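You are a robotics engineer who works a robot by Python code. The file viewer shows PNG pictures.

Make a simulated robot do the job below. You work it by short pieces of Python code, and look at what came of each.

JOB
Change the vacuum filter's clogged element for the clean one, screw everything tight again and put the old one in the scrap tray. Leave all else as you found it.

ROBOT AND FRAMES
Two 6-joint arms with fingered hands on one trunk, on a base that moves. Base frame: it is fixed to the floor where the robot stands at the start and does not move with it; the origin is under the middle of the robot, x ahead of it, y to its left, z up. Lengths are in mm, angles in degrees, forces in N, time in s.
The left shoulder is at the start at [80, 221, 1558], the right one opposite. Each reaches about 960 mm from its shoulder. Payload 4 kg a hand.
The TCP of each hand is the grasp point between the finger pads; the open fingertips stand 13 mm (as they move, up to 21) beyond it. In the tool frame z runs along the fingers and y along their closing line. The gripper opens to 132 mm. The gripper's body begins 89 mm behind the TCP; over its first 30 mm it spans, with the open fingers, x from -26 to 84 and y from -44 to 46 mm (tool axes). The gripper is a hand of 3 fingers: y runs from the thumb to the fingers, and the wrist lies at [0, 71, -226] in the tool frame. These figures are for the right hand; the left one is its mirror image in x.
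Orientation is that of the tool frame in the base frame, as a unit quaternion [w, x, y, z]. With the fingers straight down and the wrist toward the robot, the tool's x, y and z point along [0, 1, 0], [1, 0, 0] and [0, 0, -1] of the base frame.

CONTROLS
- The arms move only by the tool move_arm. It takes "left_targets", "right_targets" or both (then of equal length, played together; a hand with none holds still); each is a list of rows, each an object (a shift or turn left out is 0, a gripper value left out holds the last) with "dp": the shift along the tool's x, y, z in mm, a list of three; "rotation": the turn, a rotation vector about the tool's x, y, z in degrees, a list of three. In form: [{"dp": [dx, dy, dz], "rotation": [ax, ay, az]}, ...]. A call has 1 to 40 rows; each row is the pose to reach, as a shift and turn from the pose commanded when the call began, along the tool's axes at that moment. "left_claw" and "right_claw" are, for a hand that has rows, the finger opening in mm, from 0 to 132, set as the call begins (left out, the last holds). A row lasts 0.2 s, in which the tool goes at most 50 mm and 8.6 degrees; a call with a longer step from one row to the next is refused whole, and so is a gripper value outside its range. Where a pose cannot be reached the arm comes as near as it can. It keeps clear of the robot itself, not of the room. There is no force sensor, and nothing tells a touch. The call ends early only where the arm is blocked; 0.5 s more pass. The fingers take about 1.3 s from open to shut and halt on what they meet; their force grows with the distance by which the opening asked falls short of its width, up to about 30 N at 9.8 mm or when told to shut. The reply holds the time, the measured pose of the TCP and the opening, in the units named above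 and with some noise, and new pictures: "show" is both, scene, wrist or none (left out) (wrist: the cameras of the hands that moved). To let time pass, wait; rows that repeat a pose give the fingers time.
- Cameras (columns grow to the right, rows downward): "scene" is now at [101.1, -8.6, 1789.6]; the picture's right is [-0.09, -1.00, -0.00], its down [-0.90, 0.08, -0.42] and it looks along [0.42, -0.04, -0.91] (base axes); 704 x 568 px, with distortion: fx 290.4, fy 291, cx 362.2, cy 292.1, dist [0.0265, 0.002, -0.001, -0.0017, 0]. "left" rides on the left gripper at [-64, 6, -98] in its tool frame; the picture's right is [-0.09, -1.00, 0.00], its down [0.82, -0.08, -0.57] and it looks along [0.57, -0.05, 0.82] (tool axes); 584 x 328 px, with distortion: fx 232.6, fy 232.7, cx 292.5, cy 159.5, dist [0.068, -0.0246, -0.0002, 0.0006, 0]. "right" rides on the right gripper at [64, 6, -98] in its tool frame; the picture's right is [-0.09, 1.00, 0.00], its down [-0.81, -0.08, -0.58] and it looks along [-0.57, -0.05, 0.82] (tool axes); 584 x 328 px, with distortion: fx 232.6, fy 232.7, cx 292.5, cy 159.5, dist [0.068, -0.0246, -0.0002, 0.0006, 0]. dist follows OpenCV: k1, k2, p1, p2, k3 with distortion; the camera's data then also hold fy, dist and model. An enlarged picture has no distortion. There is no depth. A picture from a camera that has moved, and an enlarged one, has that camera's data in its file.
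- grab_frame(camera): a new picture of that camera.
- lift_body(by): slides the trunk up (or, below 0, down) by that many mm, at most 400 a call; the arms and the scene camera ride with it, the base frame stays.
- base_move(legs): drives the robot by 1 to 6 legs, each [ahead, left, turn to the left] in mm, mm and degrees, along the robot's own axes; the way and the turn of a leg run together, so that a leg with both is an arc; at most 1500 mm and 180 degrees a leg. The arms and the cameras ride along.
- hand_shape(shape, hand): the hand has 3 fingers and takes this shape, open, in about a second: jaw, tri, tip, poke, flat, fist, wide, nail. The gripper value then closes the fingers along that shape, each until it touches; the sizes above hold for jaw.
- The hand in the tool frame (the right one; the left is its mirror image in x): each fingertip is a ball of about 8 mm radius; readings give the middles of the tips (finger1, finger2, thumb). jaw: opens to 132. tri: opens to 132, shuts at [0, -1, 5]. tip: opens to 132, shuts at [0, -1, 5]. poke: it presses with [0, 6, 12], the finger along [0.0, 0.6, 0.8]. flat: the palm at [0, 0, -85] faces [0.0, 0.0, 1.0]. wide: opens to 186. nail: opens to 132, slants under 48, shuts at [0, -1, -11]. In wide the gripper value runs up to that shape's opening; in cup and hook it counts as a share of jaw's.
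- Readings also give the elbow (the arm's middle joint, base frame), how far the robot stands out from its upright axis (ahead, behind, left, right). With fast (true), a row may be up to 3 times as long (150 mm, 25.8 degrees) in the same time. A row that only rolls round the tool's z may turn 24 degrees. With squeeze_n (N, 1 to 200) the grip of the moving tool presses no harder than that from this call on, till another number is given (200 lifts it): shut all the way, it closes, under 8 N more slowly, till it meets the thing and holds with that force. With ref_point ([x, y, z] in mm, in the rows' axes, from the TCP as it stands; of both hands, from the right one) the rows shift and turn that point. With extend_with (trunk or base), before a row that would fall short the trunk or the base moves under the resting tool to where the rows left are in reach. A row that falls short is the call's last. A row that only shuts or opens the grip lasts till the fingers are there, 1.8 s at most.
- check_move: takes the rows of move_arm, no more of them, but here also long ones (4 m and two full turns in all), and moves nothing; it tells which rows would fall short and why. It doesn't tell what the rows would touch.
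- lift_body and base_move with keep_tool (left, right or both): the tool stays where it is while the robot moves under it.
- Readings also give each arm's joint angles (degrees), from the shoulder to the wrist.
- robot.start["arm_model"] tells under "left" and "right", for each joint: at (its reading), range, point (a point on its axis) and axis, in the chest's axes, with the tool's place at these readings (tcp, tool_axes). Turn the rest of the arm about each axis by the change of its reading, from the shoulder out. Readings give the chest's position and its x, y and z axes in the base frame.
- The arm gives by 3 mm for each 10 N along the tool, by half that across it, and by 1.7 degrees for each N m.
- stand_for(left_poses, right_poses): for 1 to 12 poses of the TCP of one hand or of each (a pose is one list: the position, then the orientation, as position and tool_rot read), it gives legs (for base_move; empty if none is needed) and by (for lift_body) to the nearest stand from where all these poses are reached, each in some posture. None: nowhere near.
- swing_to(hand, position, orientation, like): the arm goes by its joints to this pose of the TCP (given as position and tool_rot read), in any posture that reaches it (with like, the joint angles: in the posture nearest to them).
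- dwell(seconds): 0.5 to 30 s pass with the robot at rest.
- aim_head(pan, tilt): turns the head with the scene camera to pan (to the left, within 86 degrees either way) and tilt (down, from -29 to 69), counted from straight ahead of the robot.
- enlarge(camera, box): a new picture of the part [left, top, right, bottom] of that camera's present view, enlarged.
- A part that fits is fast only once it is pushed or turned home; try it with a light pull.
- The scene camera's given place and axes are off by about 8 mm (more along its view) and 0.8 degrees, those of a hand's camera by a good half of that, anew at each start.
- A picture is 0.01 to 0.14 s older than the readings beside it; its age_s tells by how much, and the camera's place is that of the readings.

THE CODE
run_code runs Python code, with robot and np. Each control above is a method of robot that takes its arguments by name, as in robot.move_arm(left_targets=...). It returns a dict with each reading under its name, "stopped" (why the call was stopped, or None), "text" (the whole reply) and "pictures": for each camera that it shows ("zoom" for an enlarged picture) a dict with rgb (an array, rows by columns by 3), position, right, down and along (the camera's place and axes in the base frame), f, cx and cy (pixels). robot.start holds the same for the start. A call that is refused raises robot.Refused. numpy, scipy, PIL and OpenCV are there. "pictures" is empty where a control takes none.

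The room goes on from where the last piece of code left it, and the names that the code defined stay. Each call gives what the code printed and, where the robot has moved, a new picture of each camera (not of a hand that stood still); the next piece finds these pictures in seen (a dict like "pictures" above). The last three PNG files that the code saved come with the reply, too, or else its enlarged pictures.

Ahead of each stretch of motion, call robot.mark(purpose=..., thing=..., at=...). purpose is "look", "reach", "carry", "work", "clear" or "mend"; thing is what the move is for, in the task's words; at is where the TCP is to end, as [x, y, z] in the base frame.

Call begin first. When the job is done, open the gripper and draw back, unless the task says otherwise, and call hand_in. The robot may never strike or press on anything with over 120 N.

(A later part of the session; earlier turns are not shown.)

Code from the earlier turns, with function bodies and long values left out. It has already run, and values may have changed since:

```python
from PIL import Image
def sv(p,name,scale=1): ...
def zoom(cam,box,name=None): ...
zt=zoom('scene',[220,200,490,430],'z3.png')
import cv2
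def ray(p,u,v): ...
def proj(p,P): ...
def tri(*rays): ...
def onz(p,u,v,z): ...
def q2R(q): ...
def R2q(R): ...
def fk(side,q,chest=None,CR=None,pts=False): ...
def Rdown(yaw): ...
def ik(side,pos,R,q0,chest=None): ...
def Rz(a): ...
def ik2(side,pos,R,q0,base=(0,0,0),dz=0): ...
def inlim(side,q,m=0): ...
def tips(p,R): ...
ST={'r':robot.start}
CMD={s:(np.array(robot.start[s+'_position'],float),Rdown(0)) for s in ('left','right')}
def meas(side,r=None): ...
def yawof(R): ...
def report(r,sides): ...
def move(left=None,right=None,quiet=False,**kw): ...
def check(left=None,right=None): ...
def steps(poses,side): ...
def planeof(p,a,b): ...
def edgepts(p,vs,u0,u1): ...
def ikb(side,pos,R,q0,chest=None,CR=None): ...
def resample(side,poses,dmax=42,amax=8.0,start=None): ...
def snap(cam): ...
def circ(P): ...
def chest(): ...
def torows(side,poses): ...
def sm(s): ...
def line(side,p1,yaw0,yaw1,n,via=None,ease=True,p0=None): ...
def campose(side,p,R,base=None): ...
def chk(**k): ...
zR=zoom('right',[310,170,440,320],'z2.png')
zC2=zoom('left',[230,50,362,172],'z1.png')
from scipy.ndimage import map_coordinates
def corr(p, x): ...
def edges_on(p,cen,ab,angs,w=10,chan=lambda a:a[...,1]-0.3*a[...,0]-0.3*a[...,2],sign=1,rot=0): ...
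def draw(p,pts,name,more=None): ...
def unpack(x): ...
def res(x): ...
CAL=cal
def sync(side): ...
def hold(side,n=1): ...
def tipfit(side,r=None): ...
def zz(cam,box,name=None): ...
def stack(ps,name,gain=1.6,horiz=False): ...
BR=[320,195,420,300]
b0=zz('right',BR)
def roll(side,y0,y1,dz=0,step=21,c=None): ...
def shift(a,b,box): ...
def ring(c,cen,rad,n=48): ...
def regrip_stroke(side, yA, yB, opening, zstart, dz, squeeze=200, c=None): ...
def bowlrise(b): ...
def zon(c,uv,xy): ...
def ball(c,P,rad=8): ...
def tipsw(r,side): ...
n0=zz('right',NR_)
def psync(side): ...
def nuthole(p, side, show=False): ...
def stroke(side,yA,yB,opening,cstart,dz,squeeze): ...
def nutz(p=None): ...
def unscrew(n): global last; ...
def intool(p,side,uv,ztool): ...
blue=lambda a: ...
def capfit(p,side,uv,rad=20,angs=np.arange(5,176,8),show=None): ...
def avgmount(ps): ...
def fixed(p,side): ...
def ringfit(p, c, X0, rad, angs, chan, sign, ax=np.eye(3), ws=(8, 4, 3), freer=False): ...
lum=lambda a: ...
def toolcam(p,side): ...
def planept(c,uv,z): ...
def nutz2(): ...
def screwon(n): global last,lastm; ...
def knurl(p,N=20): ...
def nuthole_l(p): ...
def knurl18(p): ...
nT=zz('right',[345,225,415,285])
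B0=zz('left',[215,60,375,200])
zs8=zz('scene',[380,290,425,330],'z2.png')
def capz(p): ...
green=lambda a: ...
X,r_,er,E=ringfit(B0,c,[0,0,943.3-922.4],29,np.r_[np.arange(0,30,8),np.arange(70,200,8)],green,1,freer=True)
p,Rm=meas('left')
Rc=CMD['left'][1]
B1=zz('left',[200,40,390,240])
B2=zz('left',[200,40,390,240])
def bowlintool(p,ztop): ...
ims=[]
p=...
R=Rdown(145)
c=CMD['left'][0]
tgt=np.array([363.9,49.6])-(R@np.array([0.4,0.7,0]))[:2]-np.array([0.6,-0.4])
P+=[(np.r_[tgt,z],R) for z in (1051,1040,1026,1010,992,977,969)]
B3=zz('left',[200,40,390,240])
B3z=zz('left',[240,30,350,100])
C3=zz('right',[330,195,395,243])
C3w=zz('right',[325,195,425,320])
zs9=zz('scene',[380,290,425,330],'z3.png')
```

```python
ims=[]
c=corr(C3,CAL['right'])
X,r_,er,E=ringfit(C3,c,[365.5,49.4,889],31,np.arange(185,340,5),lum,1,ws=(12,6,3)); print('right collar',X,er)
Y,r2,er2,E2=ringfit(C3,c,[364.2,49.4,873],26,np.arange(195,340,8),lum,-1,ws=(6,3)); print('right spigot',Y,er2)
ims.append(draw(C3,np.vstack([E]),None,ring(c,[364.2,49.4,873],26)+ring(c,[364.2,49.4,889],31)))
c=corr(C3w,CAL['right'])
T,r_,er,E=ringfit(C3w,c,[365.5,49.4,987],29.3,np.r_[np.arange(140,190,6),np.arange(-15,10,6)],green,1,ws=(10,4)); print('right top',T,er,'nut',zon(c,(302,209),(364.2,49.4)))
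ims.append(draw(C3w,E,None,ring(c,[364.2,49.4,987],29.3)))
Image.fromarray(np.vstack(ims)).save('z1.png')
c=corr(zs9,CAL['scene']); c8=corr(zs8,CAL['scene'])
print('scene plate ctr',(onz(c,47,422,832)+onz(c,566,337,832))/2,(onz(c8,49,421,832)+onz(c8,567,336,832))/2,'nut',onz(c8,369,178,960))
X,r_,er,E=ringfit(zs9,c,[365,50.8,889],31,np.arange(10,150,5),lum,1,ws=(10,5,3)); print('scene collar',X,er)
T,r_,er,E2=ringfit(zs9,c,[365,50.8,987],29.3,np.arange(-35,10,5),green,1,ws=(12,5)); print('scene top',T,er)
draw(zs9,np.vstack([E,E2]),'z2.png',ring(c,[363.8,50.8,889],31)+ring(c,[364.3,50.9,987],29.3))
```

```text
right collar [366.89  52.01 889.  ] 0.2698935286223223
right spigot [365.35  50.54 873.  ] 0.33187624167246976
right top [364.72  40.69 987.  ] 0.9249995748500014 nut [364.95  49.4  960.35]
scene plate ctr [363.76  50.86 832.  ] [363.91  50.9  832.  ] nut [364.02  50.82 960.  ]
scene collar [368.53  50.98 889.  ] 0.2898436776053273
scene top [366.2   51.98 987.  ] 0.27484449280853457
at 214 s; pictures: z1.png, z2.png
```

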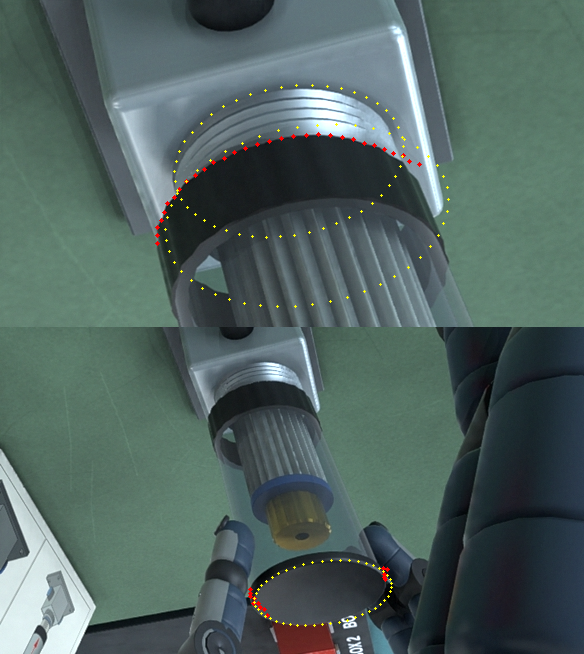

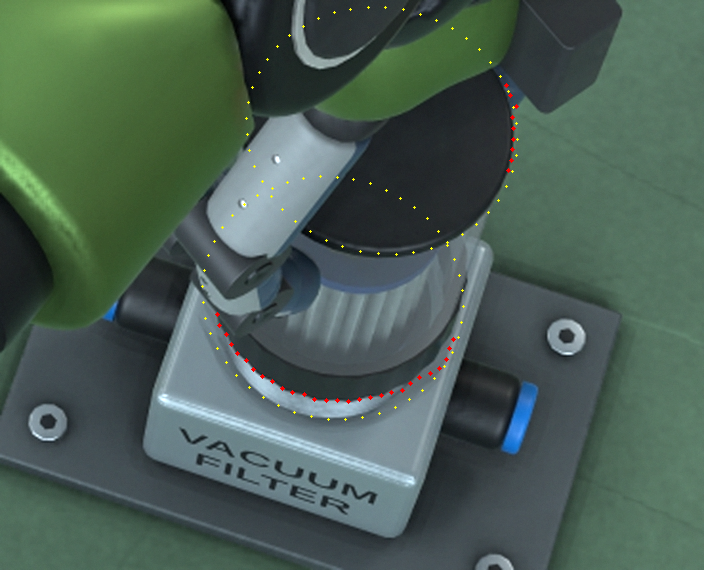

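```python
c=CMD['left'][0]+[-2.2,-0.1,0]
P=[(np.r_[c[:2],z],R) for z in (967.5,965,962.5,960,958)]
r=move(left=P); tipfit('left')
def collar():
    p=zz('right',[330,195,395,243]); ref=shift(C3,p,(90,10,420,80))[0]
    c=corr(C3,CAL['right']); c=dict(c); c['cx']=c['cx']+ref[0]; c['cy']=c['cy']+ref[1]
    # near edge of the collar's lower rim, along the image of the vertical through it
    zs=np.arange(869,896,0.05); out=[]
    g_=cv2.GaussianBlur(p['rgb'].astype(np.float32).mean(2),(0,0),1.0)
    for a in np.radians(np.arange(-125,-55,5)):
        uv=np.array([proj(c,[365+30.5*np.cos(a),49.4+30.5*np.sin(a),z]) for z in (zs[0],zs[-1])]); s=np.linspace(0,1,len(zs))
        v=map_coordinates(g_,[uv[0,1]+s*(uv[1,1]-uv[0,1]),uv[0,0]+s*(uv[1,0]-uv[0,0])],order=1)
        k=np.argmax(v<32); out.append(zs[k])
    return p,float(np.median(out)),ref
p,z,ref=collar(); print(z,ref); C4=p; CZ=[z]
B4=zz('left',[240,30,350,100])
stack([C4,B4],'z1.png',2)
```

```text
t 215.8 stopped None chest [-100.4, 3.6, 1582.6] base [-105.5, 2.9, 24.9]
  left pos [364.   49.5 959.6] yaw 145.0 err [2.1, -0.33, 1.6] roterr [0.0, 0.0, 0.03] w 50.7 q [-44.1, 11.3, 0.0, 78.9, 13.0, -52.0, 159.5]
   tips [[-11.6, 33.7, 5.0], [12.4, 34.2, 4.9], [-0.2, -34.0, 3.7]] ctr tool [1.09 1.03] r-8 27.05 ctr base [362.54  49.2  955.07]
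883.1499999999871 [-0.98 -0.24]
at 216 s; pictures: scene, left, z1.png
```

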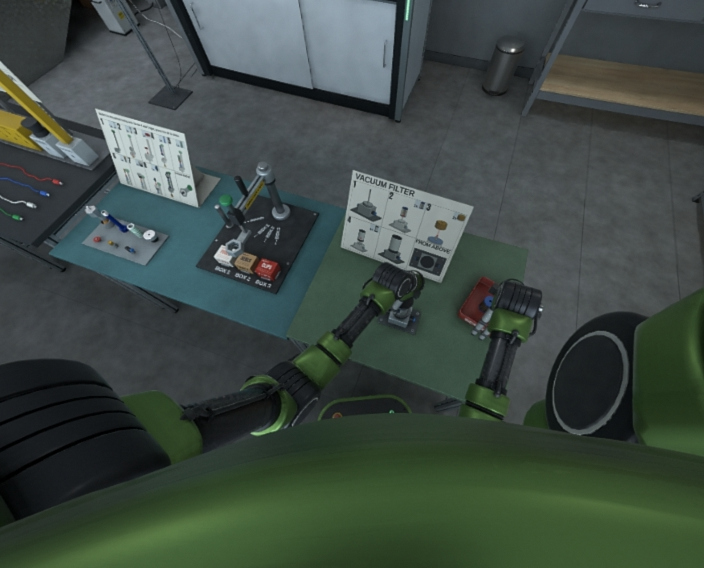

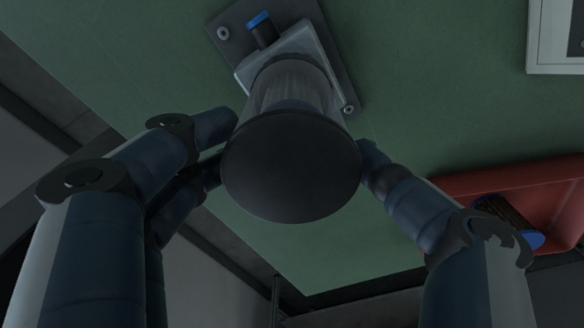

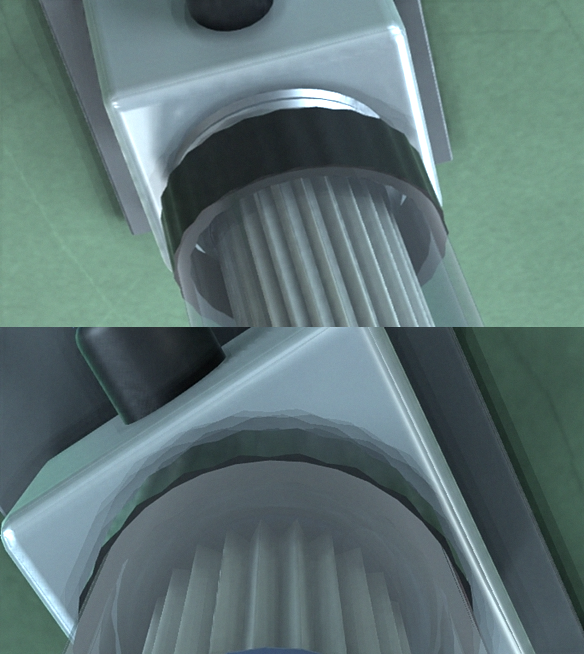

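```python
robot.mark(purpose='work',thing="vacuum filter's bowl: screw on",at=[364,49,957])
c0=CMD['left'][0]+[0.4,0,0.5]
P=[(c0,Rdown(y)) for y in (140,130)]+roll('left',130,-185,dz=-2.5,c=c0,step=21)
print(chk(left=P))
r=move(left=P); tipfit('left')
p,z,ref=collar(); print(z,ref); C5=p; CZ.append(z)
B5=zz('left',[240,30,350,100])
stack([C5,B5],'z1.png',2)
```

```text
every row is in reach
t 219.8 stopped None chest [-99.9, 3.8, 1582.5] base [-105.5, 2.9, 24.9]
  left pos [363.9  50.2 957.4] yaw 175.1 err [1.6, 0.37, 1.4] roterr [0.07, -0.25, 0.13] w 50.7 q [-48.7, 11.4, 0.0, 78.4, -15.3, -52.1, -155.9]
   tips [[-12.1, 31.6, 5.0], [11.7, 31.8, 5.5], [-0.4, -34.2, 3.2]] ctr tool [ 0.07 -0.18] r-8 26.03 ctr base [364.09  50.12 952.83]
880.4999999999895 [-0.6 -1. ]
at 220 s; pictures: scene, left, z1.png
```

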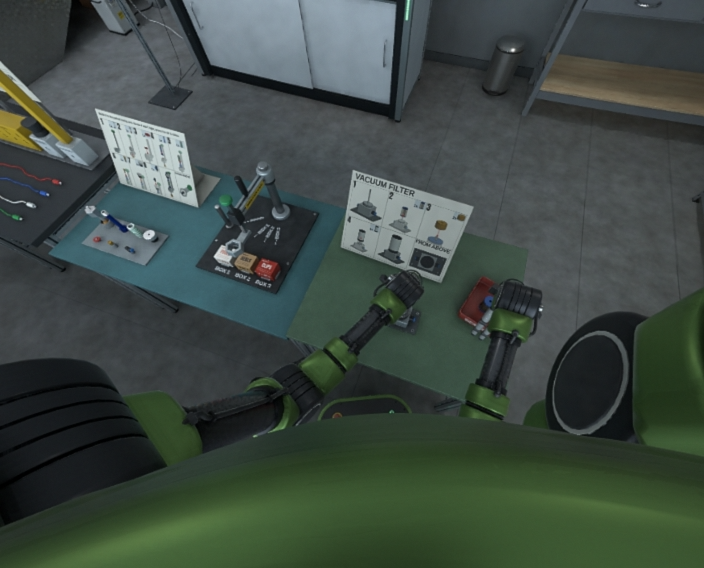

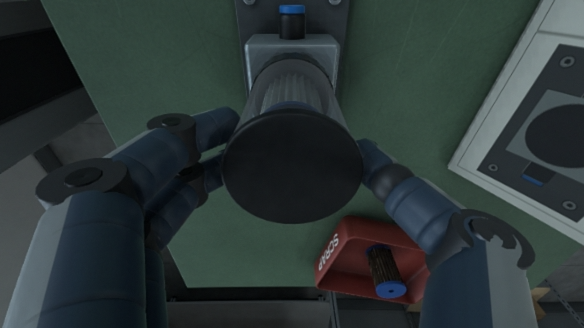

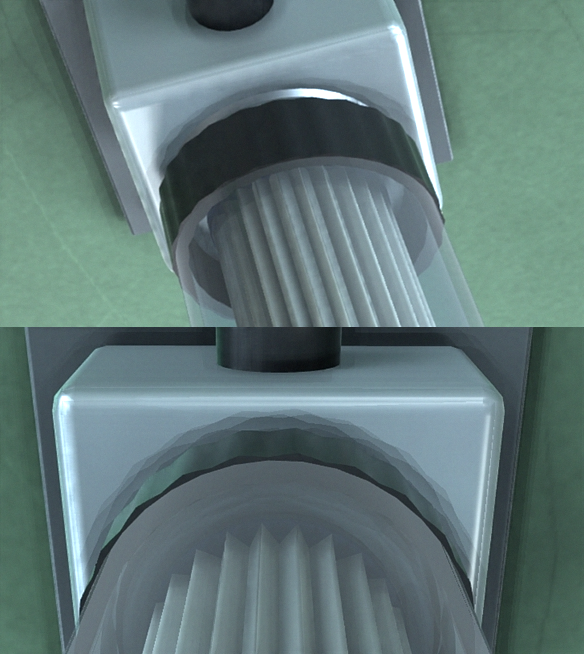

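```python
for i in range(2):
    r=stroke('left',145,-185,72,np.r_[362.5,49.9,957.5],-2.75,20)
    p,z,ref=collar(); print('   collar',z,ref); CZ.append(z)
    if r['stopped'] or CZ[-2]-CZ[-1]<2: break
C6=p; B6=zz('left',[240,30,350,100])
stack([C6,B6],'z1.png',2)
```

```text
t 230.1 open err [-0.1 -0.1 -1.2] end pos [363.5  48.8 954.1] err [ 1.   -1.1  -0.65] yaw 174.9 w 50.4 tipctr [ 0.39 -1.04] 26.1 chest [-100.0, 2.6, 1584.4]
   collar 877.1999999999925 [0.16 0.65]
t 239.3 open err [ 0.2 -0.9  0.4] end pos [363.2  49.4 954.3] err [ 0.7  -0.5  -0.45] yaw 175.1 w 50.8 tipctr [-0.3  -0.37] 26.6 chest [-100.4, 3.0, 1583.9]
   collar 875.4249999999942 [ 0.26 -1.16]
at 239 s; pictures: scene, left, z1.png
```

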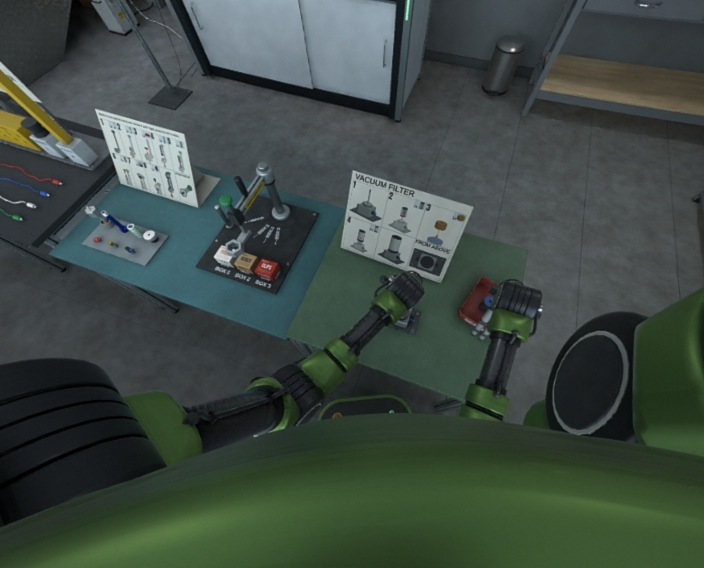

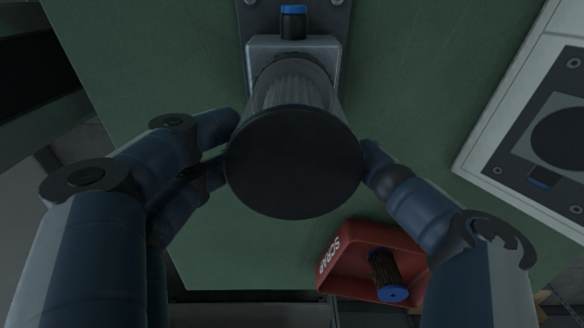

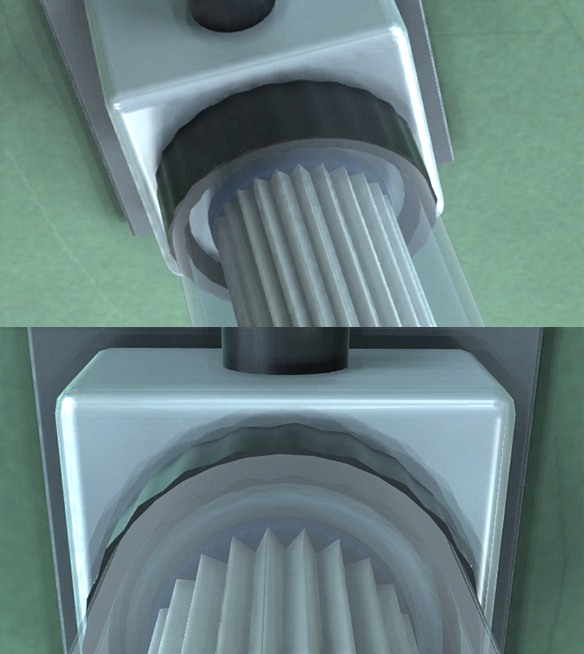

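```python
def collarphase(p,N,z=875,base=None):
    base=base or C3
    ref=shift(base,p,(90,10,420,60))[0]
    c=dict(corr(base,CAL['right'])); c['cx']=c['cx']+ref[0]; c['cy']=c['cy']+ref[1]
    g_=cv2.GaussianBlur(p['rgb'].astype(np.float32).mean(2),(0,0),0.9)
    th=np.radians(np.arange(-140,-45,0.75)); rr=np.arange(26,36,0.04); out=[]
    for a in th:
        uv=np.array([proj(c,[365+r_*np.cos(a),49.4+r_*np.sin(a),z]) for r_ in (rr[0],rr[-1])]); s=np.linspace(0,1,len(rr))
        v=map_coordinates(g_,[uv[0,1]+s*(uv[1,1]-uv[0,1]),uv[0,0]+s*(uv[1,0]-uv[0,0])],order=3)
        out.append(rr[np.argmax(np.gradient(np.log(v+10)))])
    out=np.array(out); t=th-th.mean()
    A=np.c_[np.cos(N*th),np.sin(N*th),np.ones_like(th),t,t**2,t**3]; s=np.linalg.lstsq(A,out,rcond=None)[0]
    return round(float(np.degrees(np.arctan2(s[1],s[0]))/N),1),round(float(np.hypot(s[0],s[1])),2),round(float(s[2]),2)
print([(N,collarphase(C6,N)) for N in (18,20,22,24,26,28,30)])
robot.mark(purpose='work',thing="vacuum filter's bowl: tighten",at=[364,49,954])
cc=CMD['left'][0].copy(); cN=np.r_[362.8,50.1,955.5]; n=9
P=hold('left')+[(cc+(cN-cc)*i/n,Rdown(-185+195*i/n)) for i in range(1,n+1)]
print(chk(left=P))
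r=move(left=P,left_claw=72,squeeze_n=200)
CO=collar()[0]; print('open',collarphase(CO,24))
r=move(left=hold('left')+roll('left',10,-57,dz=-0.5,step=17),left_claw=0); tipfit('left'); yaw=-57
C7,z,ref=collar(); print(z,collarphase(C7,24))
stack([CO,C7],'z1.png',2)
```

```text
[(18, (-3.1, 0.03, 30.23)), (20, (6.9, 0.03, 30.23)), (22, (5.9, 0.08, 30.22)), (24, (-2.1, 0.2, 30.24)), (26, (4.9, 0.18, 30.23)), (28, (-1.9, 0.05, 30.22)), (30, (-2.5, 0.04, 30.23))]
every row is in reach
t 242.7 stopped None chest [-100.3, 3.9, 1583.9] base [-105.6, 3.0, 24.9]
  left pos [362.2  50.  954.1] yaw 10.1 err [-0.6, -0.1, -1.4] roterr [0.25, -0.06, 0.14] w 71.1 q [-42.7, 38.7, 0.0, 34.7, 18.3, -108.9, 28.3]
open (-2.1, 0.21, 30.19)
t 245.0 stopped None chest [-99.8, 3.4, 1583.7] base [-105.5, 3.0, 24.9]
  left pos [363.7  50.6 953.1] yaw -56.6 err [0.9, 0.5, -1.9] roterr [0.11, 0.03, 0.35] w 51.1 q [-50.3, 37.9, 0.0, 36.0, -20.8, -108.3, -31.8]
   tips [[-12.1, 34.1, 5.1], [11.9, 32.8, 5.0], [-0.2, -33.1, 2.8]] ctr tool [-1.84  1.26] r-8 26.4 ctr base [362.85  48.54 948.8 ]
874.8999999999946 (7.3, 0.19, 30.87)
at 245 s; pictures: scene, left, z1.png
```

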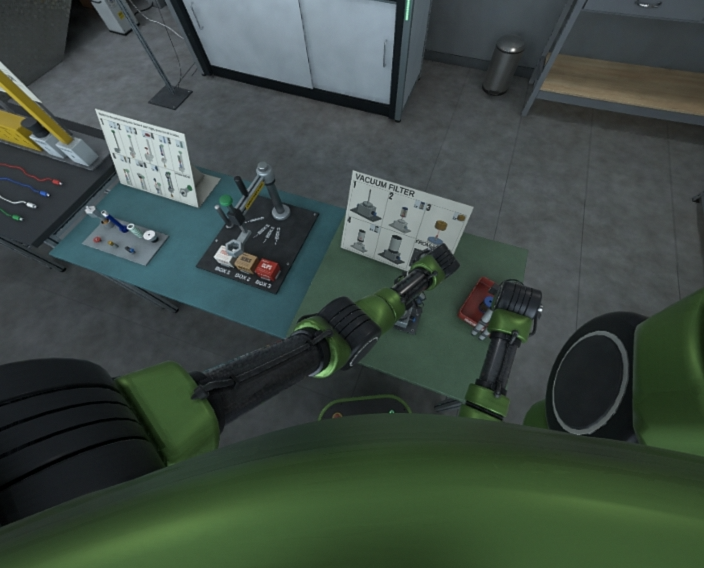

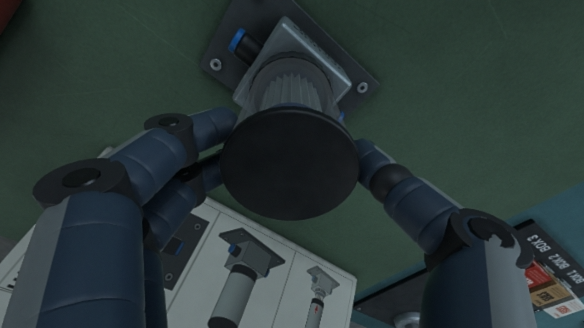

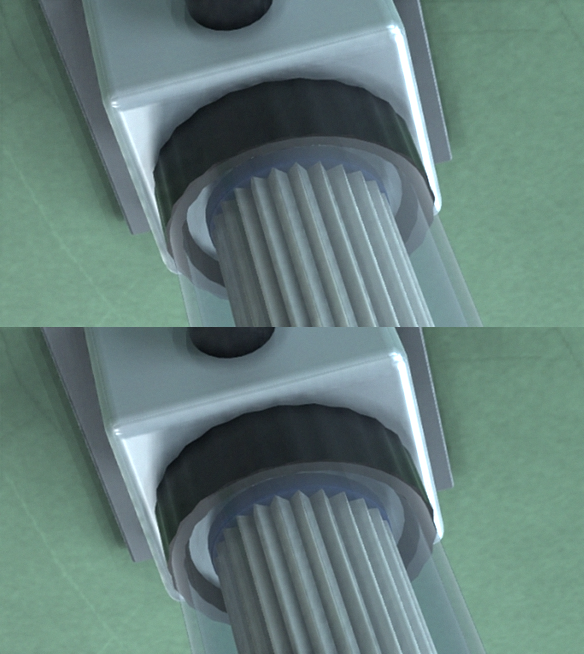

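```python
cph=[collarphase(C7,24)[0]]; stp=22
for i in range(12):
    r=move(left=roll('left',yaw,yaw-stp,dz=-stp/120*0.6,step=11),quiet=True); yaw-=stp
    C8,z,ref=collar(); o=collarphase(C8,24); cph.append(o[0]); p,Rm=meas('left')
    dy=(yawof(Rm)-yaw+180)%360-180; slip=(cph[-1]-cph[-2]+stp+3)%15-3
    print(yaw,'lag',round(dy,2),'phase',o,'slip',round(slip,1),'z',round(z,2),'pos',p,r['left_fingertips'],r['stopped'])
    if r['stopped'] or (stp<10 and slip>0.7*stp) or dy>2.0 or yaw<-175: break
    if dy>0.7 or slip>2.5: stp=7
stack([C7,C8],'z1.png',2)
```

```text
-79 lag 0.59 phase (1.1, 0.18, 30.95) slip 0.8 z 874.6 pos [364.2  50.7 953. ] [[-12.1, 34.1, 5.1], [11.9, 32.8, 5.0], [-0.2, -33.1, 2.8]] None
-101 lag 2.05 phase (-5.8, 0.17, 31.05) slip 0.1 z 874.97 pos [368.4  51.1 954.6] [[-12.5, 34.9, 5.2], [11.5, 31.1, 4.5], [-0.2, -33.1, 2.8]] None
at 247 s; pictures: scene, left, z1.png
```

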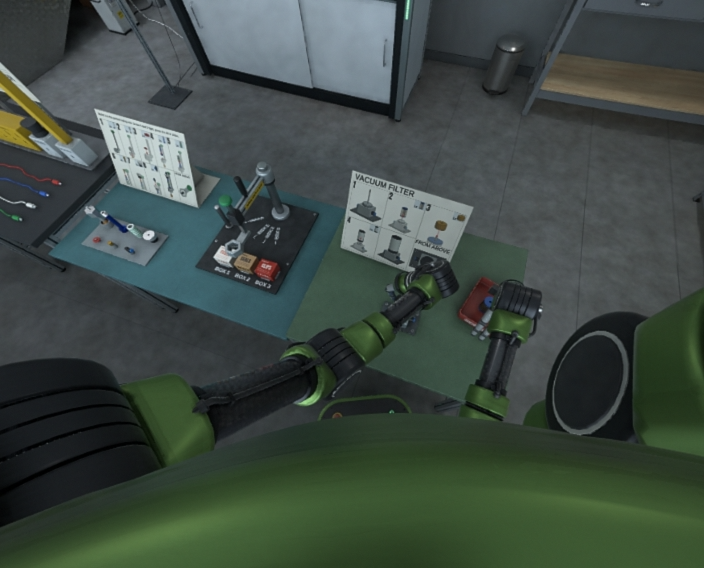

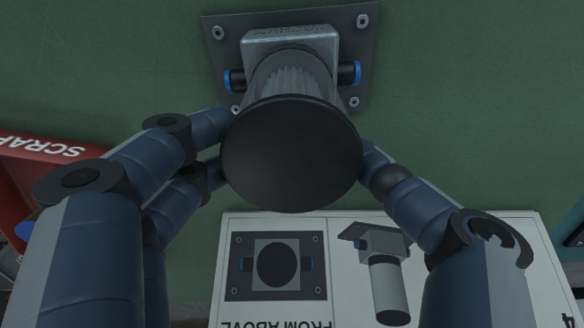

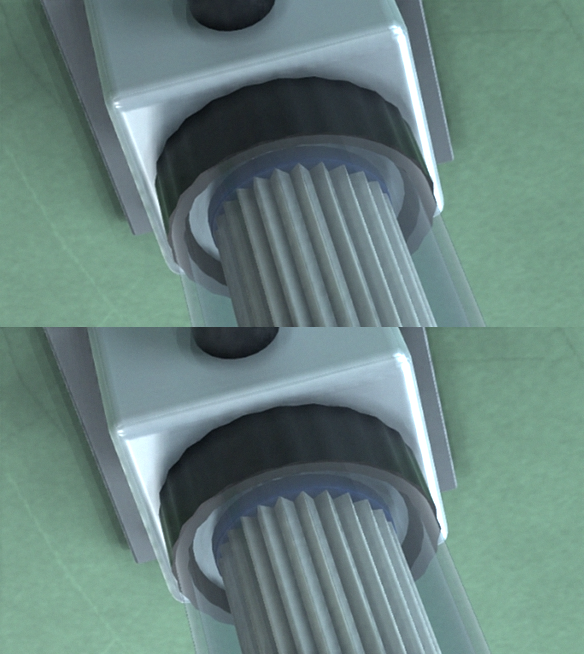

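```python
r=move(left=roll('left',yaw,yaw-5,step=11)); yaw-=5; tipfit('left')
C9,z,ref=collar(); print(collarphase(C9,24),z)
def top_height(p,cal='right'):
    c=corr(p,CAL['right']); return ringfit(p,c,[364.5,49.4,873.5],30.5,np.arange(200,335,5),lum,1,ws=(6,3))[0]
print('orig',top_height(b0),top_height(zR))
stack([C8,C9],'z1.png',2)
```

```text
t 247.7 stopped None chest [-96.0, 3.1, 1583.4] base [-105.5, 2.9, 24.9]
  left pos [369.7  48.6 954.2] yaw -103.1 err [6.9, -1.5, -0.58] roterr [-0.06, -0.45, 2.9] w 49.7 q [-53.6, 26.7, 0.0, 55.4, -38.6, -93.2, -72.7]
   tips [[-12.5, 34.9, 5.2], [12.2, 30.1, 5.3], [-0.2, -33.1, 2.8]] ctr tool [-6.29  0.91] r-8 26.55 ctr base [363.4   49.13 949.72]
(-5.7, 0.18, 31.03) 874.9249999999946
orig [365.04  49.   873.5 ] [364.51  51.29 873.5 ]
at 248 s; pictures: scene, left, z1.png
```

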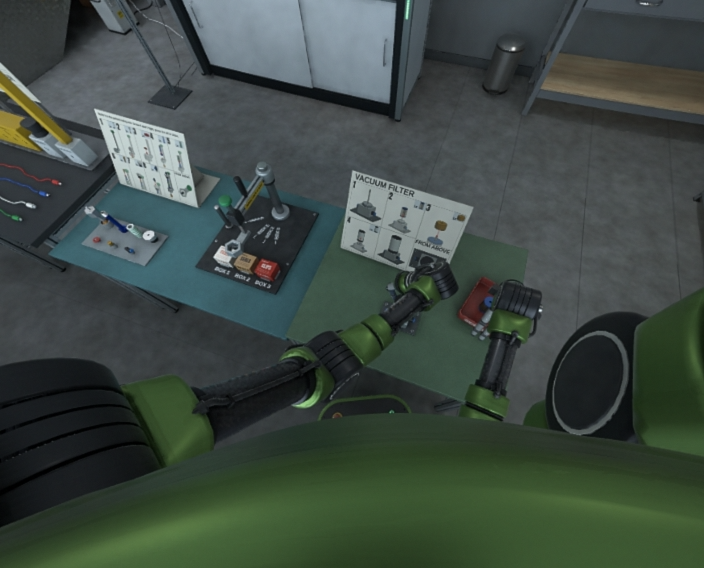

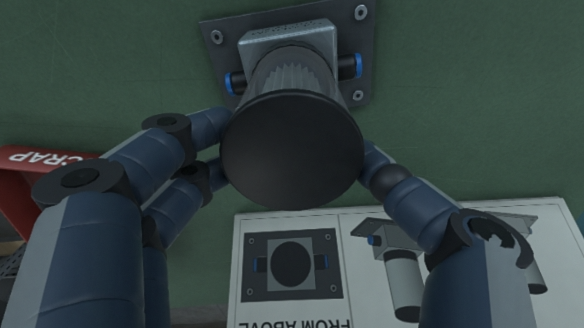

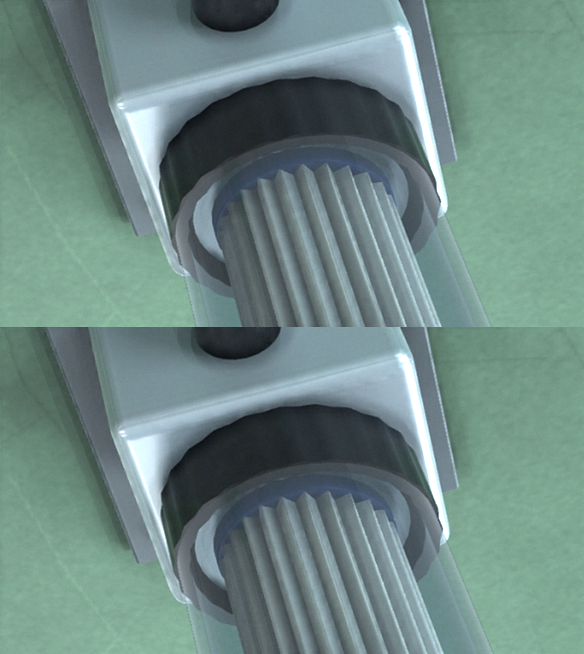

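```python
robot.mark(purpose='clear',thing="vacuum filter's bowl",at=[335,215,1060])
c=CMD['left'][0].copy()
P=hold('left')+[(np.array(p,float),Rdown(y)) for p,y in [((c[0],c[1],962),-112),((c[0],c[1],978),-120),((c[0],c[1],998),-128),((361,58,1020),-135),((356,82,1040),-141),((349,120,1052),-145),((343,160,1058),-148),((338,194,1060),-150),((335,215,1060),-150)]]
print(chk(left=P))
r=move(left=P,left_claw=132)
F1=zz('scene',[370,280,430,340]); F2=zz('scene',[325,160,545,400]); F3=zz('right',[320,190,420,300])
sv(F1,'z1.png'); sv(F2,'z2.png'); stack([b0,F3],'z3.png',1.8)
```

```text
every row is in reach
t 251.6 stopped None chest [-100.5, 4.3, 1585.8] base [-105.5, 2.9, 24.9]
  left pos [ 334.5  214.3 1059. ] yaw -150.0 err [-0.5, -0.7, -1.0] roterr [-0.14, 0.21, -0.0] w 131.6 q [-33.3, 4.0, 0.0, 104.4, -24.1, -76.4, -142.6]
at 252 s; pictures: scene, left, z1.png, z2.png, z3.png
```

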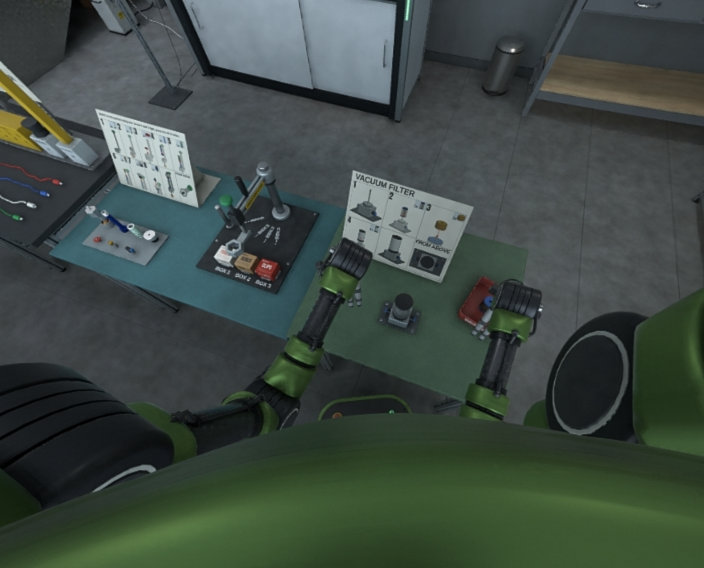

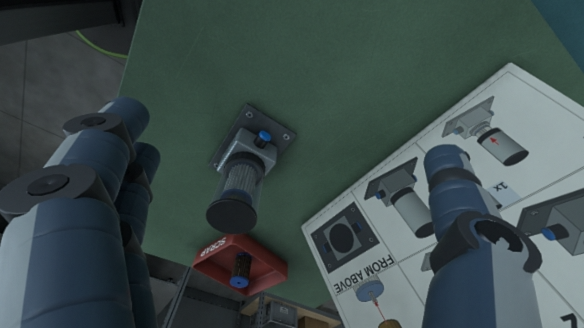

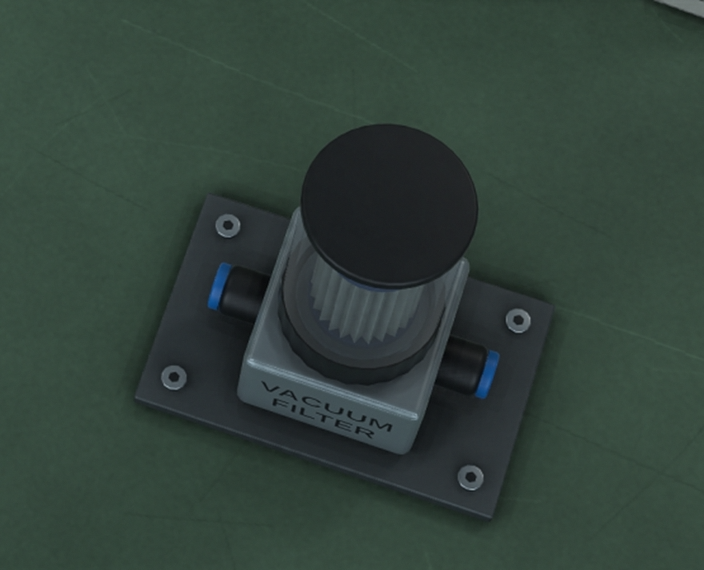

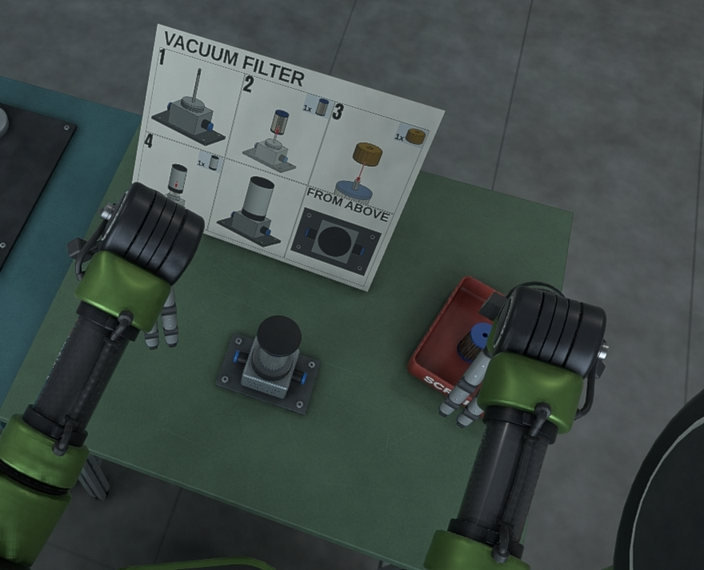

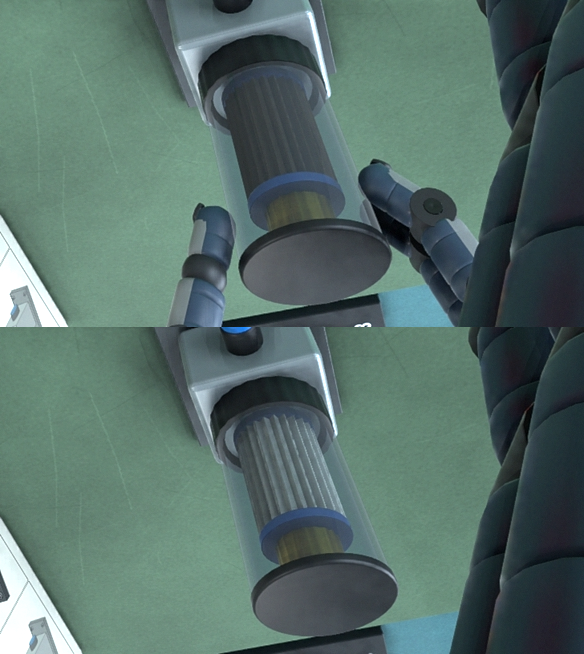

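```python
c2=corr(F2,CAL['scene']); c0_=corr(zt,CAL['scene'])
print('board corner',onz(c0_,386,224,824.5),onz(c2,369,291,824.5))
print('tray corner',onz(c0_,473,170,862),onz(c2,467,275,862))
Fb=zz('right',BR)
for p in (b0,Fb):
    c=corr(p,CAL['right'])
    cap=ringfit(p,c,[364.3,49.4,940.5],20,np.arange(225,316,6),blue,-1)[0]
    top=ringfit(p,c,[364.3,49.4,968],29.3,np.arange(235,306,5),lum,1,ws=(8,4))[0]
    print('cap',cap,'bowl top',top,'diff',top-cap)
sv(zz('right',[40,0,300,150]),'z1.png')
print(ST['r']['left_grip_width'],ST['r']['right_grip_width'])
```

```text
board corner [548.84 -56.34 824.5 ] [551.41 -59.63 824.5 ]
tray corner [ 606.52 -189.4   862.  ] [ 607.83 -191.24  862.  ]
cap [364.65  48.   940.5 ] bowl top [364.3   45.06 968.  ] diff [-0.35 -2.94 27.5 ]
cap [365.05  47.16 940.5 ] bowl top [364.94  44.45 968.  ] diff [-0.11 -2.71 27.5 ]
131.6 132.1
at 252 s; pictures: z1.png
```

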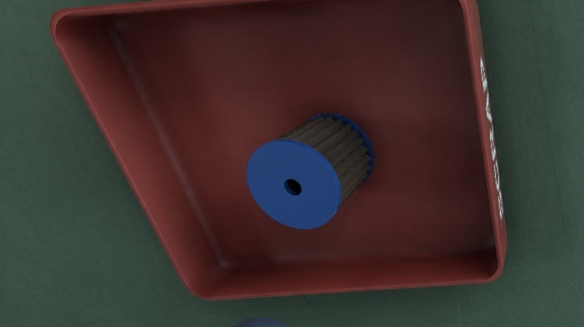

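Request:
hand_in()

```text
Handed in.
```

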